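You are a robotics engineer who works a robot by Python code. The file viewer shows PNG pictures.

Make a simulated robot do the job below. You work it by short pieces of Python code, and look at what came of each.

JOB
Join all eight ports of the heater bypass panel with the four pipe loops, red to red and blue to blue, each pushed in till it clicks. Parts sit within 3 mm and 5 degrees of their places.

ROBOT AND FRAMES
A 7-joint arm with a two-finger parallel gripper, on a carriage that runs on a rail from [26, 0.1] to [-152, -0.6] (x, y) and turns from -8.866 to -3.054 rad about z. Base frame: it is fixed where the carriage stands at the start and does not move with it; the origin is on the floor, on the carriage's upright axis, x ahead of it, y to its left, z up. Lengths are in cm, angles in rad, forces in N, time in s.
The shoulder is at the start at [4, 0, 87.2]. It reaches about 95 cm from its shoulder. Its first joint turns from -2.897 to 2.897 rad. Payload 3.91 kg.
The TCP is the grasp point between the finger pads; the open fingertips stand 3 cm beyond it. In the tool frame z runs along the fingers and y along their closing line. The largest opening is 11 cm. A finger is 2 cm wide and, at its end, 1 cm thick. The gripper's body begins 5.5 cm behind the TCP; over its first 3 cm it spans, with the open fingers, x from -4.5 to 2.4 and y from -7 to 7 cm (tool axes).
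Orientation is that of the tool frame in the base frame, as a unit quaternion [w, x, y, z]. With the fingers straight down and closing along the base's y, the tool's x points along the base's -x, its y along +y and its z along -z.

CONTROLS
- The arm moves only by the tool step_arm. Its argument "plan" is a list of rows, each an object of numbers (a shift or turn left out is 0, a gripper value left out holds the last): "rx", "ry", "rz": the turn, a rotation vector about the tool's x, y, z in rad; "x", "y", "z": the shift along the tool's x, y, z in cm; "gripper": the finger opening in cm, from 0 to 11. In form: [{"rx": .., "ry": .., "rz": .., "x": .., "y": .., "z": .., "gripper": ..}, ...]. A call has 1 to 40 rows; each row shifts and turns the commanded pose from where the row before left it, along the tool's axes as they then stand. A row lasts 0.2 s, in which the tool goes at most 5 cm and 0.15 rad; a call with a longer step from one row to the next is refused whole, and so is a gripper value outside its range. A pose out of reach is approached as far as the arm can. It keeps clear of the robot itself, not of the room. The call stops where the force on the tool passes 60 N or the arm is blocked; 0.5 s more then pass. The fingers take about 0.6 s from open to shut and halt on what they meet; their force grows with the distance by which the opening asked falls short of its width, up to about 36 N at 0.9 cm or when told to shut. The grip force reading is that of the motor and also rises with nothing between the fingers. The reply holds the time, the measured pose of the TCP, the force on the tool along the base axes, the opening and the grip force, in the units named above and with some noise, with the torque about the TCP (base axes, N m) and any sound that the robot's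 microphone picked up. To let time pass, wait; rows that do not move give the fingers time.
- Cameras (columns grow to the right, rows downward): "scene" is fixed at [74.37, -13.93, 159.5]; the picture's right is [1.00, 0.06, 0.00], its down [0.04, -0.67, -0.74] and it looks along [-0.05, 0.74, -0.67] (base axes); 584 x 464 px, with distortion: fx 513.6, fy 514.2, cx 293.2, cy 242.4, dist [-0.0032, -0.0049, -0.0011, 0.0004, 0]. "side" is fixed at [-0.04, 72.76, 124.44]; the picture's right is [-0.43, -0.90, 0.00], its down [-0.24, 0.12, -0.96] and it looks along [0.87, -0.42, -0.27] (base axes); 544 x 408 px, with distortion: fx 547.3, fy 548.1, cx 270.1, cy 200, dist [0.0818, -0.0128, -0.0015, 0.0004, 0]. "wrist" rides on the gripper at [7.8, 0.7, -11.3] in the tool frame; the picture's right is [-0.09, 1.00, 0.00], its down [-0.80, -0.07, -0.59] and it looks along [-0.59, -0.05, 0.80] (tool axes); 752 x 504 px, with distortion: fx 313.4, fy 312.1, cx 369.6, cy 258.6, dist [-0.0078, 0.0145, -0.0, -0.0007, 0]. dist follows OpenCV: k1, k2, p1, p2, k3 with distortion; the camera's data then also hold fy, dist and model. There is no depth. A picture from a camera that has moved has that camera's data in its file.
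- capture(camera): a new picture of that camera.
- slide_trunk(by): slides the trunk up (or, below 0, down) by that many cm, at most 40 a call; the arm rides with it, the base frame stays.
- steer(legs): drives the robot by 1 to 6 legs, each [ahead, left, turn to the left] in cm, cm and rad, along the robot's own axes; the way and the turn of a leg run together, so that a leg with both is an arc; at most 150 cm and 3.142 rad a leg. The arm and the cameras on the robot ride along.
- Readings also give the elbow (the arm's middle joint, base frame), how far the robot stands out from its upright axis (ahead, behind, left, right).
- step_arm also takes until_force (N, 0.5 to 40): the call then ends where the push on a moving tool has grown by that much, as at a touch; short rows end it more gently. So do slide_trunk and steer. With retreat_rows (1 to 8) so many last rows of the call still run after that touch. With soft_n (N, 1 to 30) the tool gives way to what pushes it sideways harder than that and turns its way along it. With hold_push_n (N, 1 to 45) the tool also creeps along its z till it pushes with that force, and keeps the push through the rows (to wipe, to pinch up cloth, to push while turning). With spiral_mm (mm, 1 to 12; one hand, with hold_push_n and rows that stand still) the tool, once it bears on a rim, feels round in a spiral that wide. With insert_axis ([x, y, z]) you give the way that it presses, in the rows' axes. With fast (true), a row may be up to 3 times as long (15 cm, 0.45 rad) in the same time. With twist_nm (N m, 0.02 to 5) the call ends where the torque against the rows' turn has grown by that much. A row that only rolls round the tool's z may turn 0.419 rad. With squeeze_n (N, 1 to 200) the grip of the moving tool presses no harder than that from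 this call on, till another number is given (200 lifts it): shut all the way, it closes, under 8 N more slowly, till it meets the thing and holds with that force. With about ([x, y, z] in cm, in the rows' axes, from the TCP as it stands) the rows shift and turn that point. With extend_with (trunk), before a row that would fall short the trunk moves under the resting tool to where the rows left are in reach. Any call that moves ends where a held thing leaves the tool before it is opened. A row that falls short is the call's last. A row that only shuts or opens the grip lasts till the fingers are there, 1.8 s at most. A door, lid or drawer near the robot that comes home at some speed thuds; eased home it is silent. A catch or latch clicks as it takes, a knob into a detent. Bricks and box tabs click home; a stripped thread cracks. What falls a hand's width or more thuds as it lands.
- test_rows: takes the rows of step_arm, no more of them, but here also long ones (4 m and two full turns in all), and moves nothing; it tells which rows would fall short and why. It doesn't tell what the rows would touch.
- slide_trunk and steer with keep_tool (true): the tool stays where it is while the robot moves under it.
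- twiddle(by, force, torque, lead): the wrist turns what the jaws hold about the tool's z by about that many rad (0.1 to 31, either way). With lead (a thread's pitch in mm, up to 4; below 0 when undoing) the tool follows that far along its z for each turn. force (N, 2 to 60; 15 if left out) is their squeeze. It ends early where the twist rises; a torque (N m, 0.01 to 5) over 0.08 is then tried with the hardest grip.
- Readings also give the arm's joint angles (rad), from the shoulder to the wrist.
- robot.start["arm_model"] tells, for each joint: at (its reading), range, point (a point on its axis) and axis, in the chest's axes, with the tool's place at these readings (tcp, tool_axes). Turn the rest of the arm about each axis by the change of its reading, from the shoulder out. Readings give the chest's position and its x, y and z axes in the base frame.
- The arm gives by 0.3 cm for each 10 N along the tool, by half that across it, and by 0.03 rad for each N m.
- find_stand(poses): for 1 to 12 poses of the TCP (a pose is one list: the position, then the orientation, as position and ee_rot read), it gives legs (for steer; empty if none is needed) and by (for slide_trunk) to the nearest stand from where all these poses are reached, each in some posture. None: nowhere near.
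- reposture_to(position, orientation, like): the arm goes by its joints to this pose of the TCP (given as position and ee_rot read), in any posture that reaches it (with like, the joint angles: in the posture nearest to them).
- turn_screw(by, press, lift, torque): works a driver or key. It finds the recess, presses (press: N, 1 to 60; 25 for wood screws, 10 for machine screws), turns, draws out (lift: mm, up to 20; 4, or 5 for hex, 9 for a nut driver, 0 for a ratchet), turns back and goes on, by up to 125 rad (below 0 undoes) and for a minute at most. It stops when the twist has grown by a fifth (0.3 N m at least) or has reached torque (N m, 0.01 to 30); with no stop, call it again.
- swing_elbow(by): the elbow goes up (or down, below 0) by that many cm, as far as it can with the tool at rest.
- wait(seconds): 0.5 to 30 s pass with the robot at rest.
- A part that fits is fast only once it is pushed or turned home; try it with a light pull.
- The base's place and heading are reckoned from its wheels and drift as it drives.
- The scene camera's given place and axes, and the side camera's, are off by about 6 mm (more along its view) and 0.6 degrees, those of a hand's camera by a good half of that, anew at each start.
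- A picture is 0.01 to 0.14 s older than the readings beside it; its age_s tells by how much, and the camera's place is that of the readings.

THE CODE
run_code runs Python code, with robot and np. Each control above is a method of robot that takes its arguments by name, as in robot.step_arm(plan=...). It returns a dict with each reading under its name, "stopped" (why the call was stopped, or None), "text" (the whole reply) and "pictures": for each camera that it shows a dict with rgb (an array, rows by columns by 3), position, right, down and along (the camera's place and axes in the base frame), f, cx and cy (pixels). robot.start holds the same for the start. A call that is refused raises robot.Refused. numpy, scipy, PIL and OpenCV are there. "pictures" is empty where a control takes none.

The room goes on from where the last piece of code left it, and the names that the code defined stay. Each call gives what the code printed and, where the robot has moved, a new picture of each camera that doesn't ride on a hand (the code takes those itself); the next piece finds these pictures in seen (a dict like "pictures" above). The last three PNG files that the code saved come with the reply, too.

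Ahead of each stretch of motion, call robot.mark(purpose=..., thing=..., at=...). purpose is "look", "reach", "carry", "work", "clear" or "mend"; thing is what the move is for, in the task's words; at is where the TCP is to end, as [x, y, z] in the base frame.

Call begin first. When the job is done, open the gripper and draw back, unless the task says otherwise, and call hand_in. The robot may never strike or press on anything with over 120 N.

Request:
begin()

```text
The code runs in /workdir/runs/start0.
clock: 0.0
position: [43.79, 28.59, 118.34]
ee_rot: [0.0, 0.001, 1.0, 0.0]
ft_force: [0.2, 0.0, 0.1]
torque: [-0.02, 0.04, -0.03]
finger_gap: 11.01
gripper_force: 0.1
joint angles: [-0.469, 0.384, 0.286, 0.789, -0.115, 1.981, 0.689]
elbow: [19.17, 8.9, 121.22]
trunk travel left (down, up): [-31.7, 27.3]
robot x, y, heading: [0.24, 0.17, 0.005]
stands out: [49.3, 173.0, 35.6, 20.9]
chest position: [-0.02, -0.01, 87.15]
chest axes: [[1.0, 0.0, 0.0], [0.0, 1.0, 0.0], [0.0, 0.0, 1.0]]
at 0 s; pictures: scene, side
```

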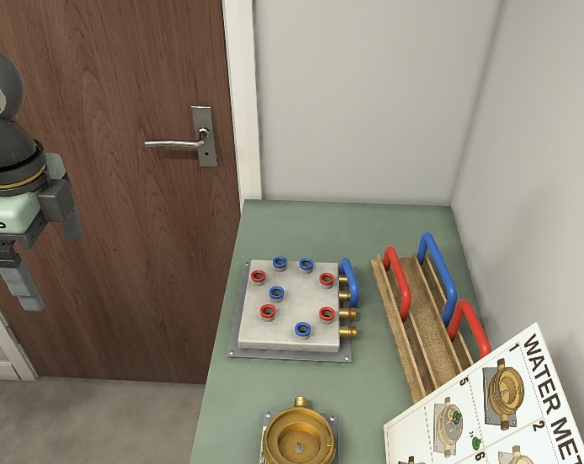

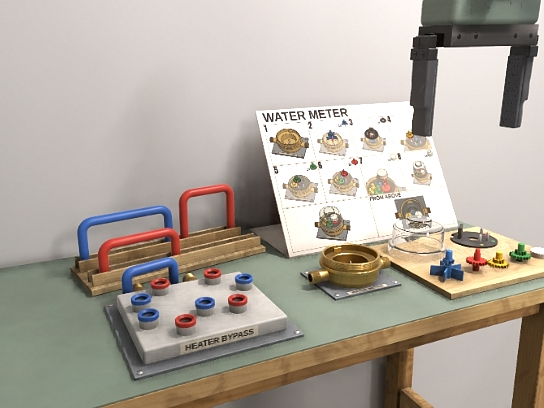

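```python
from PIL import Image
import cv2
print(robot.start.keys())
print(robot.start["arm_model"])
for k,v in robot.start['pictures'].items():
    print(k,{a:b for a,b in v.items() if a!='rgb'})
w=robot.capture(camera='wrist')
print(w['text'])
p=w['pictures']['wrist']
print({a:b for a,b in p.items() if a!='rgb'})
Image.fromarray(p['rgb']).save('w0.png')
def crop(p,box,s,name):
    im=Image.fromarray(p['rgb'] if isinstance(p,dict) else p).crop(box)
    im=im.resize((im.width*s,im.height*s),Image.BICUBIC); im.save(name)
crop(robot.start['pictures']['scene'],(210,210,510,420),4,'sc.png')
crop(robot.start['pictures']['side'],(50,170,330,390),4,'sd.png')
```

```text
dict_keys(['stopped', 'text', 'clock', 'position', 'ee_rot', 'ft_force', 'torque', 'finger_gap', 'gripper_force', 'joint angles', 'elbow', 'trunk travel left (down, up)', 'robot x, y, heading', 'stands out', 'chest position', 'chest axes', 'pictures', 'arm_model'])
{'at': [-0.46932, 0.38327, 0.28536, 0.78924, -0.11502, 1.98077, 0.68923], 'range': [[-2.86234, 2.86234], [-1.46608, 2.05949], [-2.56563, 2.56563], [0.03491, 2.56563], [-2.86234, 2.86234], [-2.00713, 2.00713], [-3.00197, 3.00197]], 'point': [[4.0, 0.0, -16.0], [4.0, 0.0, 0.0], [7.8, 1.93, 10.57], [19.19, 8.9, 33.89], [26.46, 14.33, 41.92], [43.79, 28.6, 51.68], [43.79, 28.6, 44.68]], 'axis': [[0.0, 0.0, -1.0], [-0.4523, 0.8918, 0.0], [0.3335, 0.1691, 0.9275], [-0.6669, 0.7376, 0.1053], [0.7079, 0.5831, 0.3987], [-0.6358, 0.7718, 0.0], [0.0, 0.0, -1.0]], 'slides': [False, False, False, False, False, False, False], 'tcp': [43.79, 28.6, 31.18], 'tool_axes': [[-1.0, 0.0001, 0.0], [0.0001, 1.0, 0.0], [0.0, 0.0, -1.0]]}
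scene {'position': array([ 74.37, -13.93, 159.5 ]), 'right': array([0.998 , 0.0636, 0.    ]), 'down': array([ 0.0427, -0.6702, -0.741 ]), 'along': array([-0.0471,  0.7395, -0.6716]), 'f': 513.6, 'cx': 293.2, 'cy': 242.4, 'fy': 514.2, 'dist': array([-0.0032, -0.0049, -0.0011,  0.0004,  0.    ]), 'model': 'radial', 'age_s': 0.104}
wrist {'position': array([ 35.92,  29.36, 129.73]), 'right': array([ 8.700e-02,  9.962e-01, -9.000e-04]), 'down': array([ 0.8009, -0.0694,  0.5948]), 'along': array([ 0.5925, -0.0524, -0.8039]), 'f': 313.4, 'cx': 369.6, 'cy': 258.6, 'fy': 312.1, 'dist': array([-0.0078,  0.0145, -0.    , -0.0007,  0.    ]), 'model': 'radial', 'age_s': 0.081}
side {'position': array([-4.0000e-02,  7.2760e+01,  1.2444e+02]), 'right': array([-0.4321, -0.9018,  0.    ]), 'down': array([-0.243 ,  0.1164, -0.963 ]), 'along': array([ 0.8685, -0.4162, -0.2694]), 'f': 547.3, 'cx': 270.1, 'cy': 200.0, 'fy': 548.1, 'dist': array([ 0.0818, -0.0128, -0.0015,  0.0004,  0.    ]), 'model': 'radial', 'age_s': 0.094}
taken
{'position': array([ 35.92,  29.36, 129.73]), 'right': array([ 8.700e-02,  9.962e-01, -9.000e-04]), 'down': array([ 0.8009, -0.0694,  0.5948]), 'along': array([ 0.5925, -0.0524, -0.8039]), 'f': 313.4, 'cx': 369.6, 'cy': 258.6, 'fy': 312.1, 'dist': array([-0.0078,  0.0145, -0.    , -0.0007,  0.    ]), 'model': 'radial', 'age_s': 0.081}
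at 0 s; pictures: w0.png, sc.png, sd.png
```

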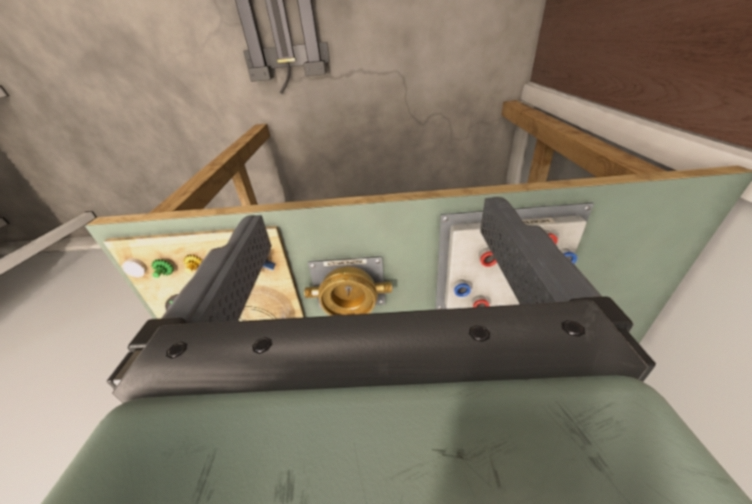

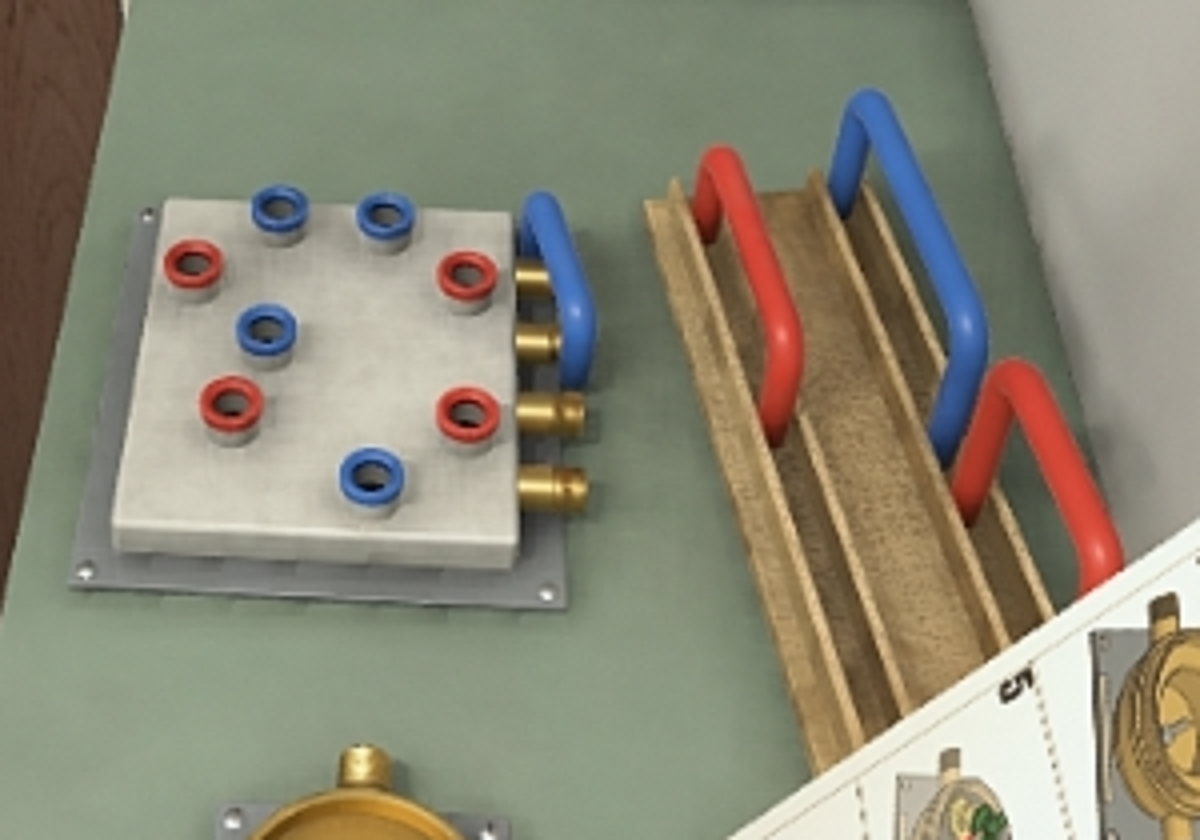

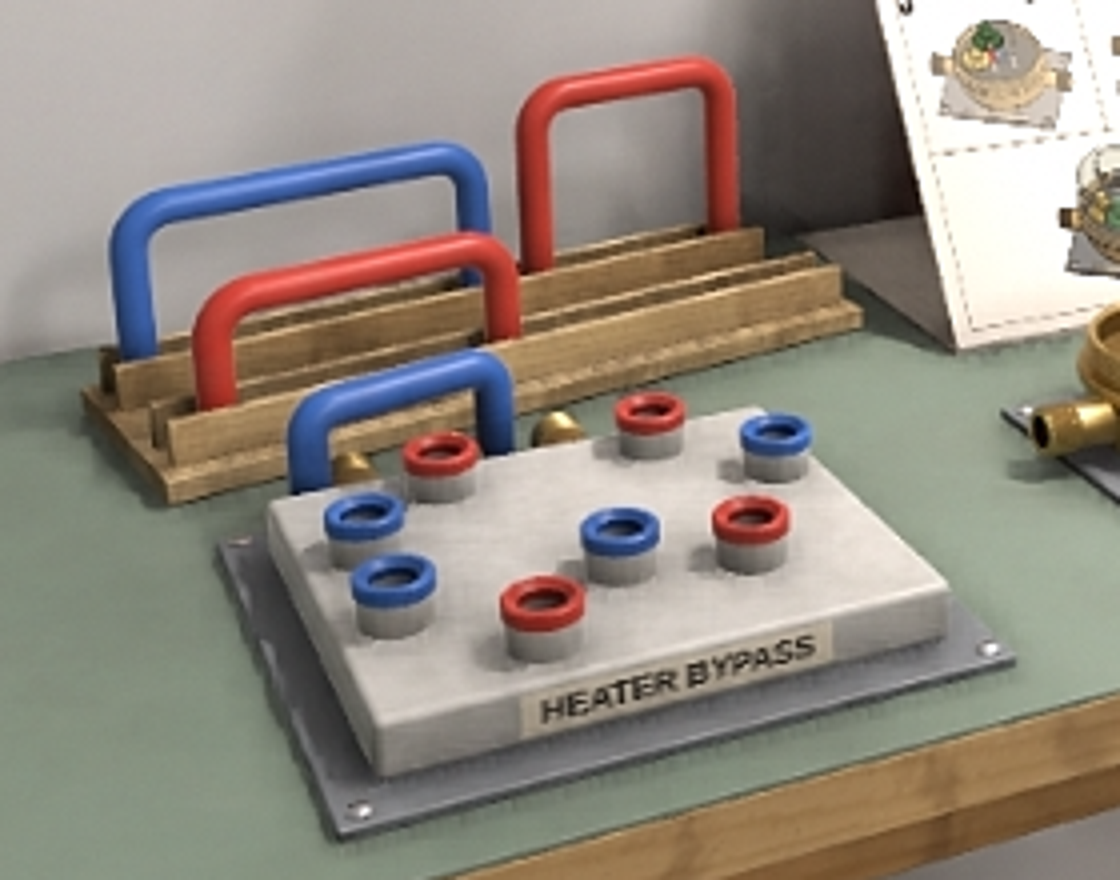

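```python
def avg(cam,n=8):
    ims=[]
    for i in range(n):
        p=robot.capture(camera=cam)['pictures'][cam]; ims.append(p['rgb'].astype(float))
    p=dict(p); p['rgb']=np.clip(np.mean(ims,0)+.5,0,255).astype(np.uint8); return p
SC=avg('scene'); SD=avg('side'); W0=avg('wrist',4)
from PIL import ImageDraw
def cropg(p,box,s,name,step=10,pts=None):
    im=Image.fromarray(p['rgb'] if isinstance(p,dict) else p).crop(box)
    im=im.resize((im.width*s,im.height*s),Image.BICUBIC)
    d=ImageDraw.Draw(im)
    for x in range((box[0]//step+1)*step,box[2],step):
        X=(x-box[0]+.5)*s; d.line([(X,0),(X,8)],fill=(255,255,0)); d.text((X+2,8),str(x),fill=(255,255,0))
    for y in range((box[1]//step+1)*step,box[3],step):
        Y=(y-box[1]+.5)*s; d.line([(0,Y),(8,Y)],fill=(255,255,0)); d.text((10,Y-5),str(y),fill=(255,255,0))
    if pts is not None:
        for u,v in pts:
            X=(u-box[0]+.5)*s;Y=(v-box[1]+.5)*s
            d.ellipse([X-1.2,Y-1.2,X+1.2,Y+1.2],fill=(0,255,0))
    im.save(name)
cropg(SC,(225,245,375,370),8,'sc.png')
cropg(SD,(100,250,310,385),6,'sd.png')
cropg(SC,(360,220,510,400),6,'sc2.png')
```

```text
at 0 s; pictures: sc.png, sd.png, sc2.png
```

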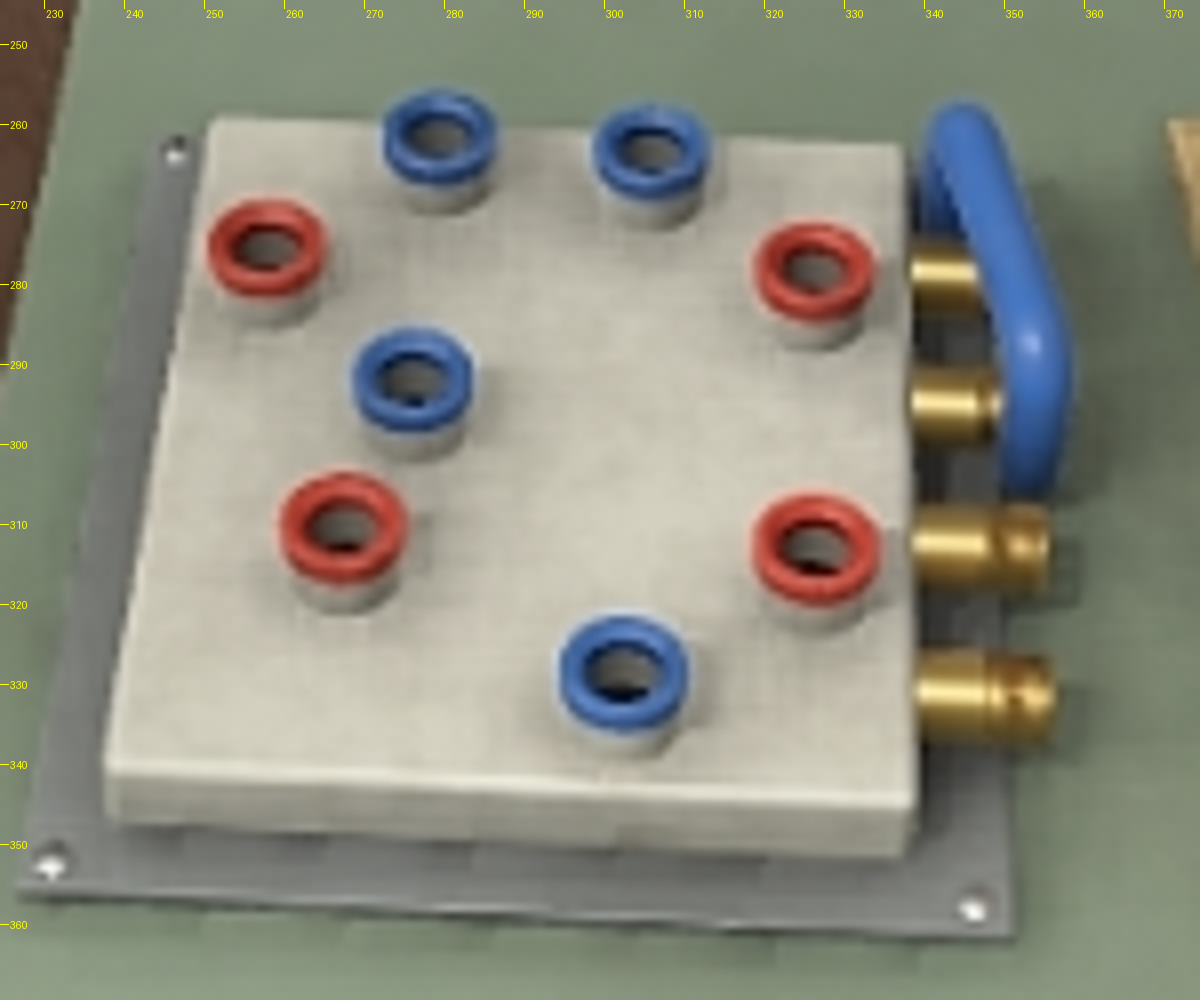

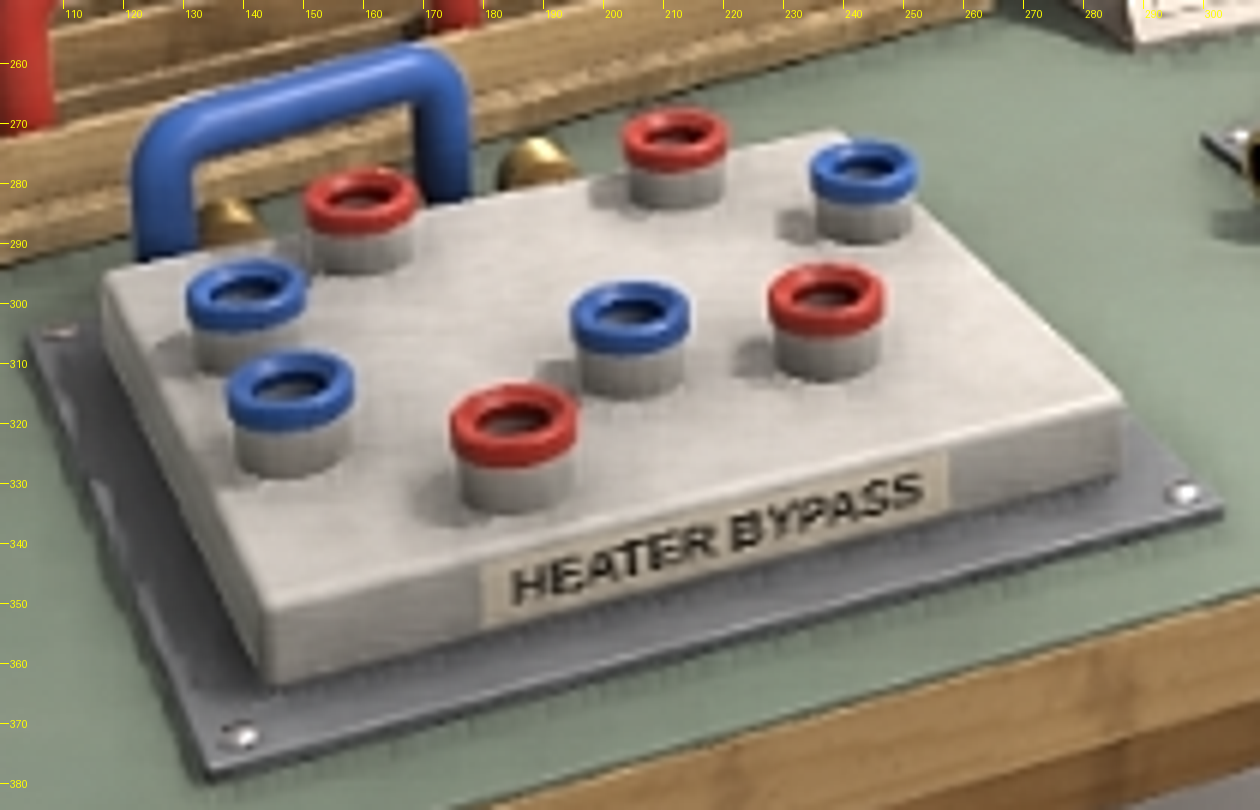

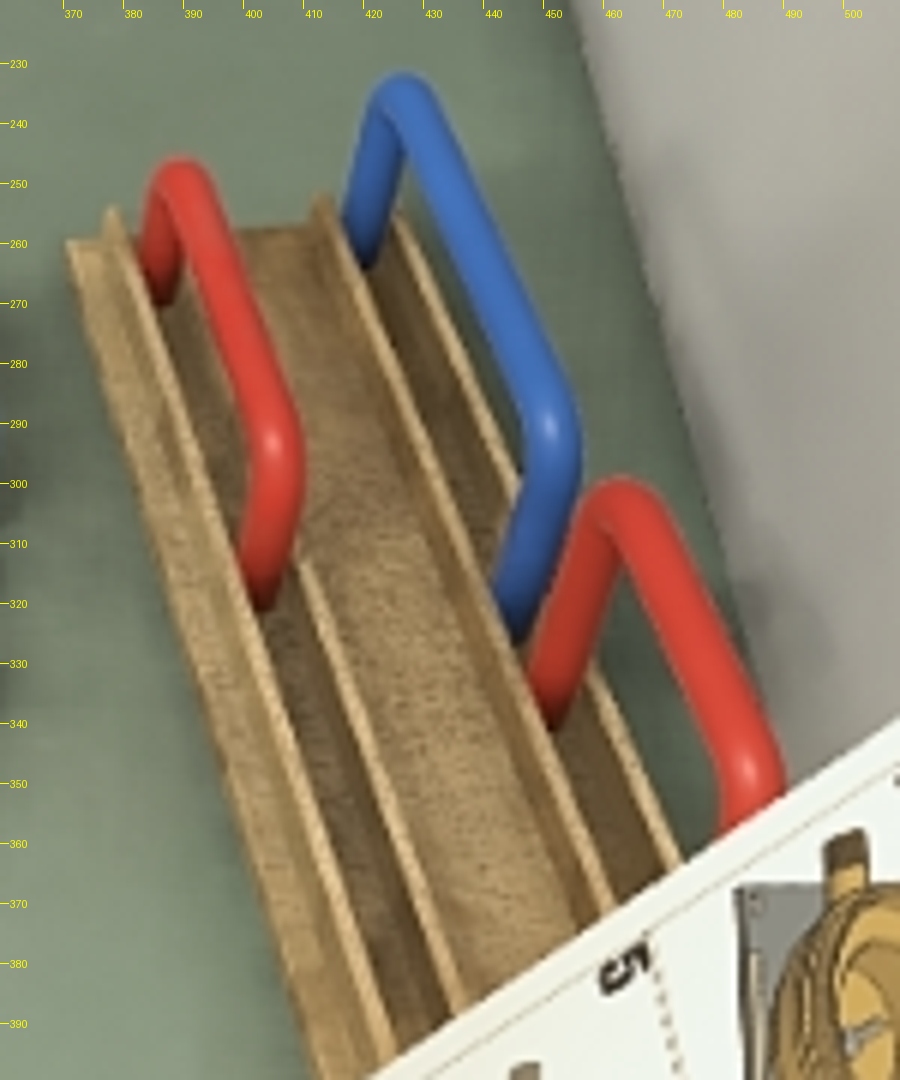

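```python
from scipy.optimize import least_squares
from scipy.spatial.transform import Rotation as Rot
np.set_printoptions(precision=3,suppress=True,linewidth=150)
def camR(c):
    M=np.array([c['right'],c['down'],c['along']],float)
    u,s,vt=np.linalg.svd(M); return u@vt
def proj(c,P):
    P=np.atleast_2d(np.asarray(P,float)); X=(P-c['position'])@camR(c).T
    x=X[:,0]/X[:,2]; y=X[:,1]/X[:,2]; k1,k2,p1,p2,k3=c['dist']; r2=x*x+y*y
    f=1+k1*r2+k2*r2*r2+k3*r2**3
    xd=x*f+2*p1*x*y+p2*(r2+2*x*x); yd=y*f+p1*(r2+2*y*y)+2*p2*x*y
    return np.stack([c['f']*xd+c['cx'],c['fy']*yd+c['cy']],1)
def ray(c,uv):
    K=np.array([[c['f'],0,c['cx']],[0,c['fy'],c['cy']],[0,0,1]])
    n=cv2.undistortPoints(np.array(uv,float).reshape(-1,1,2),K,np.array(c['dist'],float)).reshape(-1,2)
    d=np.c_[n,np.ones(len(n))]@camR(c); d/=np.linalg.norm(d,axis=1)[:,None]
    return d[0] if np.ndim(uv)==1 else d
def tri(obs):
    A=np.zeros((3,3));b=np.zeros(3)
    for c,uv in obs:
        d=ray(c,uv); M=np.eye(3)-np.outer(d,d); A+=M; b+=M@c['position']
    P=np.linalg.solve(A,b)
    return P,[np.round(proj(c,P)[0]-uv,1) for c,uv in obs]
def onz(c,uv,z):
    d=ray(c,uv); return c['position']+d*(z-c['position'][2])/d[2]
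f8=lambda X,Y:(225+X/8-.5,245+Y/8-.5)
f6=lambda X,Y:(100+X/6-.5,250+Y/6-.5)
obs={'B1':(f8(439,134),f6(291,378)),'B2':(f8(651,149),f6(246,286)),'B3':(f8(413,376),f6(630,307)),'B4':(f8(623,669),f6(864,163)),
'R1':(f8(267,243),f6(514,414)),'R2':(f8(815,267),f6(361,192)),'R3':(f8(343,523),f6(827,290)),'R4':(f8(816,544),f6(675,131)),
's1':(f8(176,152),f6(241,735)),'s2':(f8(51,862),f6(1183,492)),
'c1':(f8(212,118),f6(268,607)),'c2':(f8(105,765),f6(1122,397)),'c3':(f8(915,798),f6(835,128)),'c4':(f8(902,146),f6(103,276))}
P0={}
for k,(a,b) in obs.items():
    P,e=tri([(SC,a),(SD,b)]); P0[k]=P; print(k,P,e)
import itertools
for c in 'BR':
    for i,j in itertools.combinations('1234',2):
        print(c+i,c+j,round(np.linalg.norm((P0[c+i]-P0[c+j])[:2]),2))
cropg(SD,(60,175,280,305),6,'sd2.png')
cropg(W0,(425,190,605,320),6,'w0c.png')
```

```text
B1 [67.353 58.144 89.618] [array([ 1.5, -2.6]), array([3.4, 2.7])]
B2 [72.537 57.99  89.58 ] [array([ 1.4, -2.6]), array([3.2, 2.6])]
B3 [67.452 50.148 89.607] [array([ 1.7, -2.7]), array([3.4, 2.4])]
B4 [72.721 41.951 89.634] [array([ 1.9, -2.8]), array([3.1, 2.1])]
R1 [63.599 54.153 89.609] [array([ 1.6, -2.5]), array([3.5, 2.5])]
R2 [76.587 54.193 89.628] [array([ 1.4, -2.6]), array([2.9, 2.3])]
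R3 [66.304 45.626 89.615] [array([ 1.9, -2.6]), array([3.3, 2.2])]
R4 [76.779 45.697 89.645] [array([ 1.7, -2.8]), array([2.9, 2.1])]
s1 [60.257 61.063 85.64 ] [array([ 1.5, -2.3]), array([3.7, 2.7])]
s2 [60.533 39.002 85.649] [array([ 2.4, -2.6]), array([3.9, 2. ])]
c1 [61.384 60.186 87.724] [array([ 1.3, -2.2]), array([3.3, 2.5])]
c2 [61.691 40.059 87.775] [array([ 2.2, -2.6]), array([3.6, 2. ])]
c3 [79.053 40.221 87.89 ] [array([ 1.7, -2.7]), array([2.7, 1.8])]
c4 [78.714 60.327 87.719] [array([ 1.2, -2.3]), array([2.6, 2.2])]
B1 B2 5.19
B1 B3 8.0
B1 B4 17.06
B2 B3 9.35
B2 B4 16.04
B3 B4 9.74
R1 R2 12.99
R1 R3 8.95
R1 R4 15.66
R2 R3 13.38
R2 R4 8.5
R3 R4 10.48
at 0 s; pictures: sd2.png, w0c.png
```

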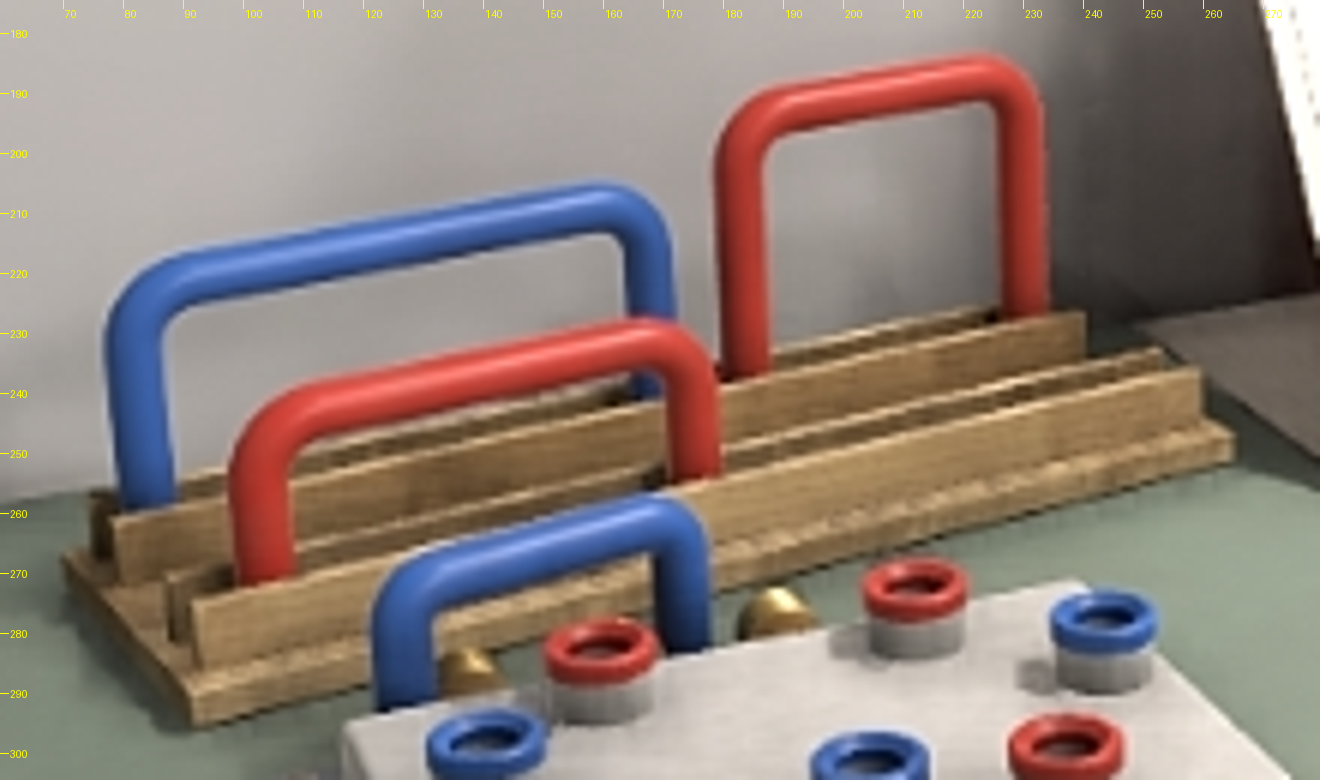

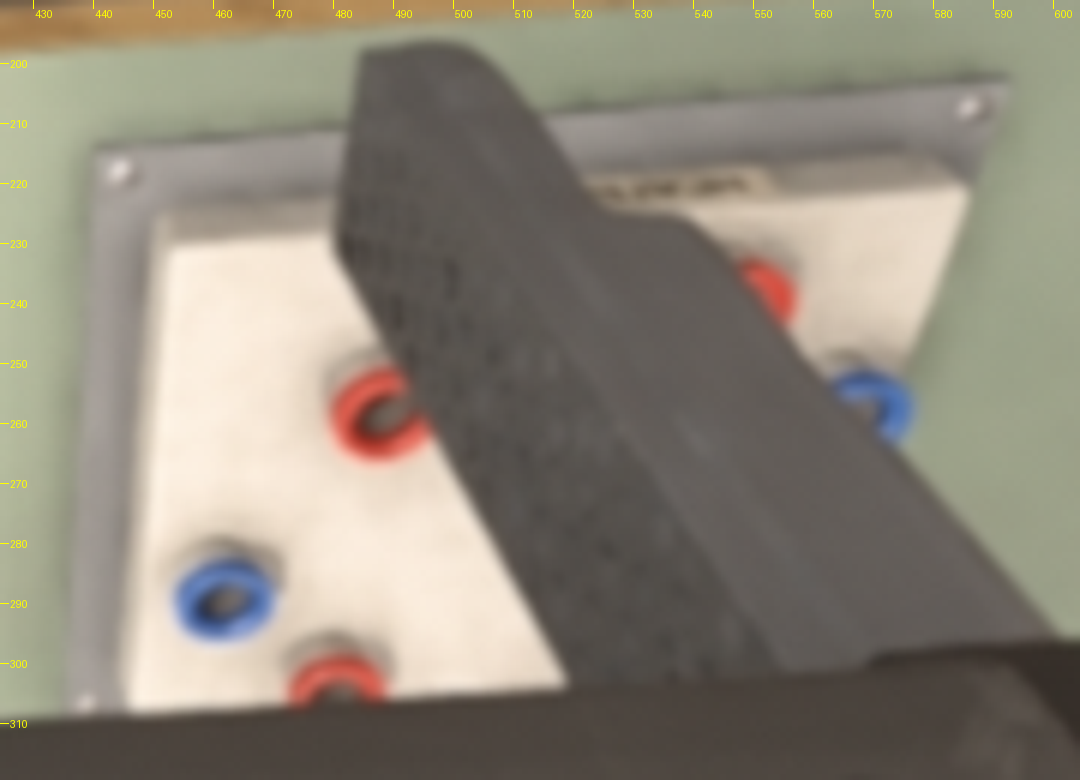

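```python
def adj(c,d):
    c=dict(c); R=camR(c)@Rot.from_rotvec(d[3:]).as_matrix().T
    c['position']=c['position']+d[:3]; c['right'],c['down'],c['along']=R; return c
fw=lambda X,Y:(425+X/6-.5,190+Y/6-.5)
ow={'s1':fw(972,106),'s2':fw(120,171),'c1':fw(971,188),'c2':fw(165,249),'R3':fw(384,417),'B4':fw(225,603)}
keys=list(obs)
def res(x):
    a,b,c=adj(SC,x[:6]),adj(SD,x[6:12]),adj(W0,x[12:18]); P=x[18:].reshape(-1,3); r=[]
    for k,p in zip(keys,P):
        s=.3 if k[0] in 'BR' else .6
        r+=list((proj(a,p)[0]-obs[k][0])/s)+list((proj(b,p)[0]-obs[k][1])/s)
        if k in ow: r+=list((proj(c,p)[0]-ow[k])/.6)
    r+=list((P[:8,2]-P[:8,2].mean())/.02)+list((P[10:,2]-P[10:,2].mean())/.05)
    sg=np.array([.45]*3+[.007]*3)
    r+=list(x[:6]/sg)+list(x[6:12]/sg)+list(x[12:18]/sg/.55)
    return np.array(r)
s=least_squares(res,np.r_[np.zeros(18),np.array([P0[k] for k in keys]).ravel()])
print(s.cost,s.x[:18].reshape(3,6))
SCa,SDa=adj(SC,s.x[:6]),adj(SD,s.x[6:12]); dSC,dSD=s.x[:6],s.x[6:12]
P1=dict(zip(keys,s.x[18:].reshape(-1,3)))
for k in keys: print(k,P1[k])
for c in 'BR':
    for i,j in itertools.combinations('1234',2):
        print(c+i,c+j,round(np.linalg.norm((P1[c+i]-P1[c+j])[:2]),2))
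g6=lambda X,Y:(60+X/6-.5,175+Y/6-.5)
h6=lambda X,Y:(360+X/6-.5,220+Y/6-.5)
# centre line points by hand
L={'Bs':([f8(945,200),f8(950,150),f8(975,175),f8(1005,260),f8(1035,350),f8(1033,420),f8(1028,470)],[g6(403,690),g6(402,630),g6(480,560),g6(600,527),g6(681,580),g6(682,640)],[81.5,52,1.75,8,91]),
'Rm':([h6(160,270),h6(167,220),h6(205,235),h6(250,350),h6(271,510),h6(260,570)],[g6(266,570),g6(260,490),g6(350,402),g6(600,350),g6(691,410),g6(693,470)],[90,52,1.75,13,92]),
'Bl':([h6(367,225),h6(378,160),h6(440,160),h6(520,340),h6(543,500),h6(520,590)],[g6(147,500),g6(135,350),g6(230,270),g6(560,212),g6(648,260),g6(652,310)],[96,52,1.75,16,94]),
'Rt':([h6(555,680),h6(588,560),h6(665,570),h6(730,710)],[g6(745,360),g6(738,180),g6(820,101),g6(950,80),g6(1020,140),g6(1026,300)],[98,38,1.75,10,96])}
def loopline(q,zb=86.2,rb=1.6,n=40):
    x,y,yaw,span,zt=q[:5]; lean=q[5] if len(q)>5 else 0
    h=span/2; t=np.linspace(0,np.pi/2,n//2); H=zt-zb
    a=np.r_[np.full(n,-h),-h+rb-rb*np.cos(t),np.linspace(-h+rb,h-rb,2*n),h-rb+rb*np.sin(t),np.full(n,h)]
    z=np.r_[np.linspace(0,H-rb,n),H-rb+rb*np.sin(t),np.full(2*n,H),H-rb+rb*np.cos(t),np.linspace(H-rb,0,n)]
    u=np.array([np.cos(yaw),np.sin(yaw),0]); nn=np.array([-np.sin(yaw),np.cos(yaw),0]); up=np.array([0,0,1])*np.cos(lean)+nn*np.sin(lean)
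    return np.array([x,y,zt])+a[:,None]*u+(z-H)[:,None]*up
def pdist(poly,pts):
    pts=np.array(pts); a=poly[:-1];b=poly[1:];ab=b-a; l=(ab**2).sum(1)+1e-12
    t=np.clip(((pts[:,None]-a)*ab).sum(2)/l,0,1); d=np.linalg.norm(pts[:,None]-(a+t[...,None]*ab),axis=2)
    return d.min(1)
Q={}
for k,(a,b,q0) in L.items():
    s=least_squares(lambda q:np.r_[pdist(proj(SCa,loopline(q,85)),a),pdist(proj(SDa,loopline(q,85)),b),q[5]/.05],q0+[0])
    Q[k]=s.x; print(k,s.x,s.cost)
```

```text
5.770561501932771 [[ 0.341  0.052  0.116  0.003 -0.005 -0.006]
 [ 0.16  -0.194  0.101  0.004  0.004 -0.001]
 [-0.152  0.043 -0.066 -0.001  0.002  0.001]]
B1 [68.23  58.24  89.449]
B2 [73.416 58.071 89.442]
B3 [68.236 50.22  89.445]
B4 [73.44  42.014 89.445]
R1 [64.407 54.241 89.446]
R2 [77.459 54.252 89.449]
R3 [67.028 45.698 89.444]
R4 [77.569 45.741 89.448]
s1 [61.132 61.199 85.423]
s2 [61.172 39.139 85.435]
c1 [62.236 60.314 87.572]
c2 [62.386 40.086 87.572]
c3 [79.823 40.276 87.596]
c4 [79.63  60.407 87.568]
B1 B2 5.19
B1 B3 8.02
B1 B4 17.04
B2 B3 9.41
B2 B4 16.06
B3 B4 9.72
R1 R2 13.05
R1 R3 8.94
R1 R4 15.67
R2 R3 13.49
R2 R4 8.51
R3 R4 10.54
Bs [81.63  54.689  1.807  8.102 90.672  0.012] 0.16491991649523488
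Rm [90.479 54.215  1.731 12.927 92.478 -0.003] 0.27861766107284763
Bl [97.712 54.843  1.727 16.053 94.596  0.002] 0.5539503971577597
Rt [97.849 39.212  2.094 13.896 97.42  -0.003] 182.1664002899016
at 0 s; pictures: none, as the robot has not moved
```

```python
a,b,q0=L['Rt']
s=least_squares(lambda q:np.r_[pdist(proj(SCa,loopline(q,85)),a),pdist(proj(SDa,loopline(q,85)),b),q[5]/.05,(q[2]-1.73)/.02],[100.2,39,1.73,10.5,96.7,0])
Q['Rt']=s.x;print(s.x,s.cost)
print('sign top',tri([(SCa,(535,322)),(SDa,(256,112))]))
print('sign bottom',tri([(SCa,(384,425)),(SDa,(289,256))]))
print('rack corner',tri([(SCa,h6(67,241)),(SDa,g6(195,700))]))
print('plate corners',tri([(SCa,f8(17,892)),(SDa,f6(1223,508))]),tri([(SCa,f8(158,135)),(SDa,f6(210,770))]))
print('table far corners',onz(SCa,(245,200),85),onz(SCa,(452,207),85),onz(SCa,(485,330),85))
AM=robot.start['arm_model']
def fk(q,chest=(0,0,87.15),cR=np.eye(3)):
    R=np.eye(3);t=np.zeros(3);pts=[]
    for i in range(7):
        p=np.array(AM['point'][i]);ax=np.array(AM['axis'][i]);ax=ax/np.linalg.norm(ax)
        pts.append(R@p+t)
        Ri=Rot.from_rotvec(ax*(q[i]-AM['at'][i])).as_matrix()
        t=t+R@(p-Ri@p);R=R@Ri
    return cR@(R@np.array(AM['tcp'])+t)+chest,cR@R@np.array(AM['tool_axes']).T,np.array(pts)@cR.T+chest
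for e in [0.035,0.2,0.3,0.4,0.5,0.6,0.8]:
    q=list(AM['at']);q[3]=e;p,R,pts=fk(q);print(e,np.linalg.norm(pts[5]-pts[1]))
def quat(R):
    x,y,z,w=Rot.from_matrix(R).as_quat(); return [float(w),float(x),float(y),float(z)]
def Rq(q): return Rot.from_quat([q[1],q[2],q[3],q[0]]).as_matrix()
def toolR(yaw,a=0,b=0):
    # tool x along the bar (yaw); a: roll about the bar (tip to the right of x); b: pitch about closing axis (tip toward +x tool)
    x=np.array([np.cos(yaw),np.sin(yaw),0]);z=np.array([0,0,-1.]);y=np.cross(z,x)
    return np.c_[x,y,z]@Rot.from_rotvec([-a,0,0]).as_matrix()@Rot.from_rotvec([0,b,0]).as_matrix()
print(toolR(1.73,.5,.2))
for k,angs in {'Bs':[(0,0),(.1,0),(.2,0)],'Rm':[(.3,0),(.4,0),(.5,0),(.3,.15)],'Bl':[(.6,0),(.7,0),(.8,0),(.6,.3)],'Rt':[(.3,0),(.4,0)]}.items():
    for a_,b_ in angs:
        q=Q[k];R=toolR(q[2],a_,b_);p=np.array([q[0],q[1],q[4]])-1.9*R[:,2]
        w=p-20.5*R[:,2]
        r=robot.find_stand(poses=[list(map(float,p))+quat(R)])
        print(k,a_,b_,round(np.hypot(w[0]-26,w[1])-4,1),round(np.hypot(w[0]-30,w[1]),1),round(w[2],1),r['text'])
```

```text
[100.354  38.479   1.735  10.687  96.749   0.003] 0.5390900161705918
sign top (array([101.631,  27.034, 111.343]), [array([-0.5,  1. ]), array([-0.5, -0.5])])
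sign bottom (array([86.817, 26.977, 85.505]), [array([-0.1,  0.2]), array([-0.1, -0.1])])
rack corner (array([86.599, 63.195, 86.002]), [array([-0.3,  0.7]), array([-0.8, -0.7])])
plate corners (array([60.496, 38.443, 85.198]), [array([-0.,  0.]), array([-0., -0.])]) (array([60.526, 61.999, 85.234]), [array([-0.1,  0.2]), array([-0.3, -0.2])])
table far corners [57.982 83.171 85.   ] [106.955  83.621  85.   ] [106.759  47.149  85.   ]
0.035 74.1158536444346
0.2 74.38014517233306
0.3 74.29422725309975
0.4 74.02274739655365
0.5 73.5663856535932
0.6 72.92628525008205
0.8 71.10173941663876
[[-0.249  0.866  0.432]
 [ 0.953  0.139  0.271]
 [ 0.174  0.479 -0.86 ]]
Bs 0 0 74.0 75.2 113.1 legs: None
by: None
Bs 0.1 0 72.1 73.3 113.0 legs: None
by: None
Bs 0.2 0 70.2 71.5 112.6 legs: [[26.46, 0.1, 0.0], [0.0, 0.0, 0.524]]
by: 20.0
Rm 0.3 0 74.6 75.7 113.9 legs: None
by: None
Rm 0.4 0 72.9 74.0 113.1 legs: None
by: None
Rm 0.5 0 71.2 72.4 112.1 legs: None
by: None
Rm 0.3 0.15 72.9 73.9 113.6 legs: None
by: None
Bl 0.6 0 75.4 76.4 113.1 legs: None
by: None
Bl 0.7 0 73.9 75.0 111.7 legs: None
by: None
Bl 0.8 0 72.5 73.7 110.2 legs: None
by: None
Bl 0.6 0.3 72.5 73.4 112.3 legs: None
by: None
Rt 0.3 0 73.5 74.0 118.1 legs: None
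by: None
Rt 0.4 0 71.5 72.0 117.4 legs: None
by: None
at 0 s; pictures: scene, side
```

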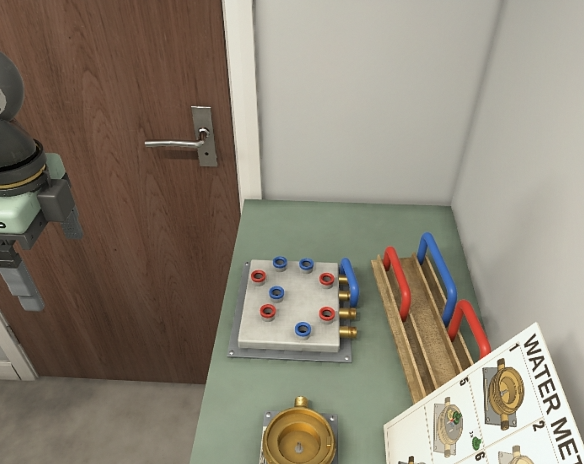

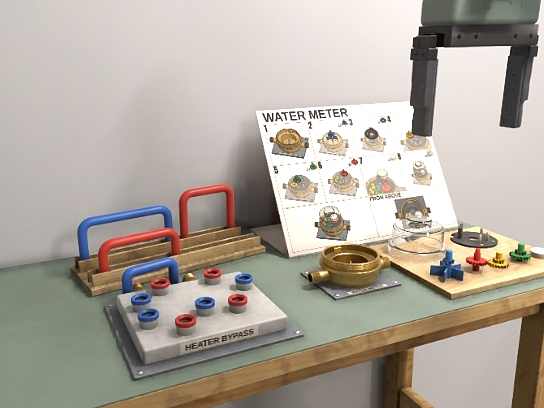

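```python
p0=np.array(robot.start['position']);R0=Rq(robot.start['ee_rot'])
def row(pa,Ra,pb,Rb,g=None):
    d=Ra.T@(np.array(pb)-pa); r=Rot.from_matrix(Ra.T@Rb).as_rotvec()
    o=dict(x=float(d[0]),y=float(d[1]),z=float(d[2]),rx=float(r[0]),ry=float(r[1]),rz=float(r[2]))
    if g is not None:o['gripper']=float(g)
    return o
for D in [70,71,72,72.5,73,73.5,74,75]:
    R=toolR(1.73,.6,.3); w=np.array([4+D*np.cos(.65),D*np.sin(.65),87.15+2]); p=w+20.5*R[:,2]
    r=robot.test_rows(plan=[row(p0,R0,p,R)]); print(D,r['text'])
print(r.keys())
for k,angs in {'Bs':[(0.15,0),(.1,.1)],'Rm':[(.55,0),(.6,0),(.4,.2),(.45,.25)],'Bl':[(.9,0),(1,0),(.7,.3),(.7,.4),(.8,.4)],'Rt':[(.5,0),(.45,.15)]}.items():
    for a_,b_ in angs:
        q=Q[k];R=toolR(q[2],a_,b_);p=np.array([q[0],q[1],q[4]])-1.9*R[:,2]
        w=p-20.5*R[:,2]
        r=robot.find_stand(poses=[list(map(float,p))+quat(R)])
        print(k,a_,b_,round(np.hypot(w[0]-26,w[1])-4,1),round(np.hypot(w[0]-30,w[1]),1),round(w[2],1),r['text'])
```

```text
70 every row is in reach
71 every row is in reach
72 every row is in reach
72.5 every row is in reach
73 every row is in reach
73.5 every row is in reach
74 every row is in reach
75 would fall short: row 1 (row 1: the arm is stretched; short by 1.3 cm and 0.035 rad; no clear posture reaches the last pose from here; with extend_with the robot looks for a place from which the rows are in reach)
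dict_keys(['stopped', 'text', 'would fall short', 'pictures'])
Bs 0.15 0 71.2 72.4 112.8 legs: None
by: None
Bs 0.1 0.1 71.0 72.1 112.8 legs: None
by: None
Rm 0.55 0 70.4 71.6 111.6 legs: [[26.46, 0.1, 0.0], [0.0, 0.0, 0.524]]
by: 20.0
Rm 0.6 0 69.7 70.9 111.0 legs: [[26.46, 0.1, 0.0]]
by: 20.0
Rm 0.4 0.2 70.6 71.6 112.7 legs: [[26.46, 0.1, 0.0], [0.0, 0.0, 0.524]]
by: 20.0
Rm 0.45 0.25 69.3 70.3 112.0 legs: [[26.46, 0.1, 0.0]]
by: 20.0
Bl 0.9 0 71.3 72.5 108.5 legs: None
by: None
Bl 1 0 70.2 71.4 106.7 legs: [[26.46, 0.1, 0.0], [0.0, 0.0, 0.262]]
by: 20.0
Bl 0.7 0.3 71.0 71.9 111.0 legs: None
by: None
Bl 0.7 0.4 70.4 71.3 110.4 legs: [[26.46, 0.1, 0.0], [0.0, 0.0, 0.262]]
by: 20.0
Bl 0.8 0.4 69.1 70.0 109.0 legs: [[26.46, 0.1, 0.0]]
by: 20.0
Rt 0.5 0 69.6 70.1 116.4 legs: [[26.46, 0.1, 0.0]]
by: 20.0
Rt 0.45 0.15 69.5 70.0 116.7 legs: [[26.46, 0.1, 0.0]]
by: 20.0
at 0 s; pictures: scene, side
```

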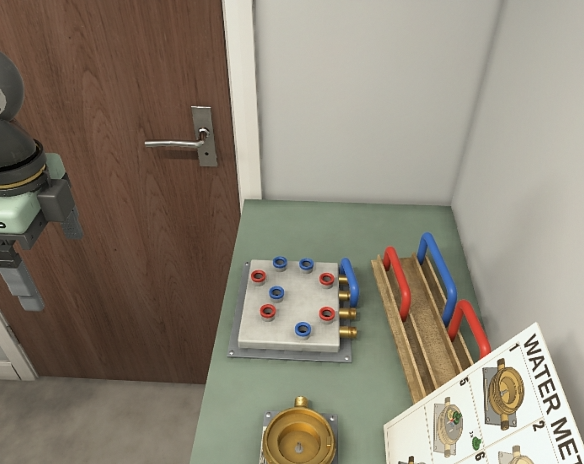

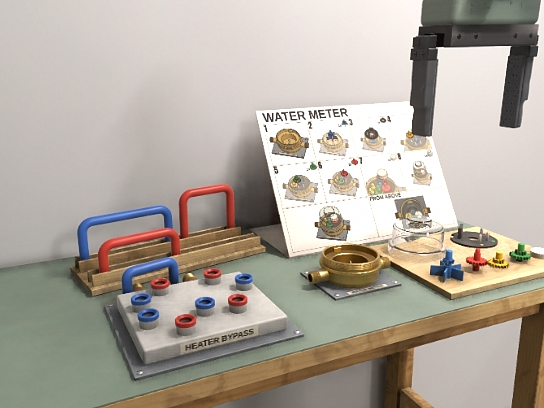

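```python
robot.mark(purpose="reach",thing="small blue pipe loop",at=[69.9,28.7,118.3])
r=robot.slide_trunk(by=25,keep_tool=True);print(r['text'])
r=robot.steer(legs=[[26.1,0.1,0]]);print(r['text'])
LAST=r
```

```text
clock: 4.3
position: [43.8, 28.7, 118.24]
ee_rot: [0.0, 0.001, 1.0, 0.0]
ft_force: [0.5, 0.3, -0.3]
torque: [0.02, 0.03, 0.01]
finger_gap: 11.01
gripper_force: 0.0
joint angles: [-0.4, 0.283, 0.274, 1.651, -0.08, 1.22, 0.693]
elbow: [16.76, 6.48, 147.93]
trunk travel left (down, up): [-56.7, 2.3]
robot x, y, heading: [0.24, 0.17, 0.005]
stands out: [49.3, 173.0, 35.6, 20.9]
chest position: [0.04, -0.11, 112.16]
chest axes: [[1.0, 0.0, 0.0], [0.0, 1.0, 0.0], [0.0, 0.0, 1.0]]
clock: 6.4
position: [69.52, 28.83, 118.44]
ee_rot: [0.0, 0.0, 1.0, 0.0]
ft_force: [0.2, 0.3, -0.9]
torque: [0.02, 0.06, -0.01]
finger_gap: 11.01
gripper_force: 0.2
joint angles: [-0.401, 0.283, 0.274, 1.649, -0.08, 1.222, 0.693]
elbow: [42.15, 6.64, 147.63]
trunk travel left (down, up): [-56.7, 2.3]
robot x, y, heading: [25.61, 0.12, 0.0]
stands out: [49.3, 198.8, 35.6, 20.9]
chest position: [25.82, 0.03, 112.23]
chest axes: [[1.0, 0.0014, -0.0002], [-0.0014, 1.0, 0.0], [0.0002, 0.0, 1.0]]
at 6 s; pictures: scene, side
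```

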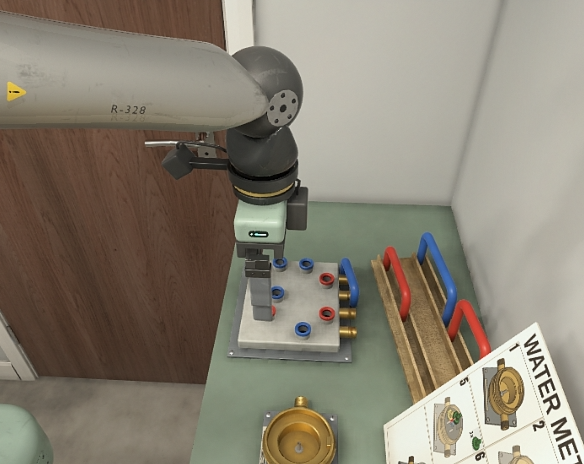

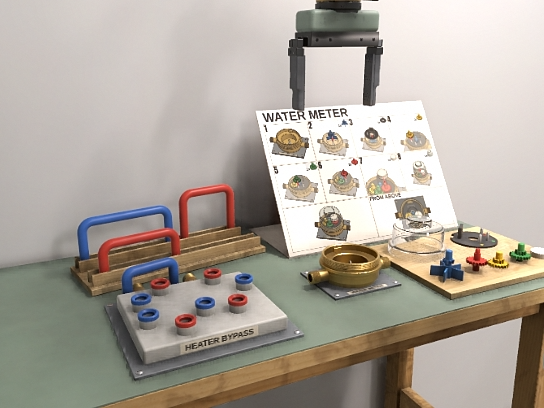

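```python
from scipy.spatial.transform import Slerp
from scipy.interpolate import CubicSpline, PchipInterpolator
r=robot.capture(camera='wrist');print(r.keys())
SN={}
def snap(name,n=6,cams=('wrist',)):
    for cam in cams:
        ps=[robot.capture(camera=cam)['pictures'][cam] for i in range(n)]
        p=dict(ps[-1]); p['rgb']=np.clip(np.mean([a['rgb'].astype(float) for a in ps],0)+.5,0,255).astype(np.uint8)
        for k in ('position','right','down','along'): p[k]=np.mean([a[k] for a in ps],0)
        p['sd']=np.std([a['position'] for a in ps],0)
        p['tcp']=np.array(LAST['position']);p['R']=Rq(LAST['ee_rot']);p['gap']=LAST['finger_gap'];p['cam']=cam
        SN[name if cam=='wrist' else name+'_'+cam]=p
    if 'wrist' in cams: Image.fromarray(SN[name]['rgb']).resize((1504,1008),Image.BICUBIC).save(name+'.png')
def cur(): return np.array(LAST['position']),Rq(LAST['ee_rot'])
def brief(r):
    print({k:r[k] for k in r if k in('stopped','clock','position','ee_rot','ft_force','torque','finger_gap','gripper_force','joint angles') or k not in robot.start})
def plan_path(wps,g=None,v=3.0,w=0.12,start=None):
    p,R=start or cur(); P=[p]+[np.array(a,float) for a,b in wps]; Rs=[R]+[b for a,b in wps]
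    seg=[max(np.linalg.norm(P[i+1]-P[i])/v,Rot.from_matrix(Rs[i].T@Rs[i+1]).magnitude()/w,1e-3) for i in range(len(wps))]
    T=np.r_[0,np.cumsum(seg)]; n=max(1,int(np.ceil(T[-1]*1.2)))
    u=np.linspace(0,1,n+1); u=u-0.25*np.sin(2*np.pi*u)/(2*np.pi); t=np.clip(u*T[-1],0,T[-1])
    PP=PchipInterpolator(T,np.array(P))(t); RR=Slerp(T,Rot.from_matrix(Rs))(t).as_matrix()
    rows=[row(PP[i],RR[i],PP[i+1],RR[i+1]) for i in range(n)]
    if g is not None: rows[0]['gripper']=float(g)
    return rows
def go(wps,g=None,v=3.0,w=0.12,**kw):
    global LAST
    rows=plan_path(wps,g,v,w)
    t=robot.test_rows(plan=rows)
    if 'every row' not in t['text']: raise Exception(t['text'])
    LAST=robot.step_arm(plan=rows,**kw); brief(LAST)
    p,R=cur(); print('  err',p-wps[-1][0],Rot.from_matrix(R@wps[-1][1].T).as_rotvec())
    return LAST
snap('a0'); print(SN['a0']['sd'])
robot.mark(purpose="reach",thing="small blue pipe loop",at=[81.3,54.6,92.5])
go([([74,42,110],toolR(2.45,0.05,0))])
snap('a1')
```

```text
dict_keys(['stopped', 'text', 'taken', 'pictures'])
[0. 0. 0.]
{'stopped': None, 'clock': 8.3, 'position': [74.06, 41.99, 109.79], 'ee_rot': [0.009, 0.338, 0.941, 0.021], 'ft_force': [-0.4, -0.2, -0.8], 'torque': [0.03, -0.03, -0.01], 'finger_gap': 11.01, 'gripper_force': 0.1, 'joint angles': [-0.663, 0.628, 0.145, 1.344, -0.091, 1.131, 1.508], "joints allow a turn about the tool's z of": [2.094, -5.061]}
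  err [ 0.06 -0.01 -0.21] [-0.005  0.001  0.002]
at 8 s; pictures: scene, side, a0.png, a1.png
```

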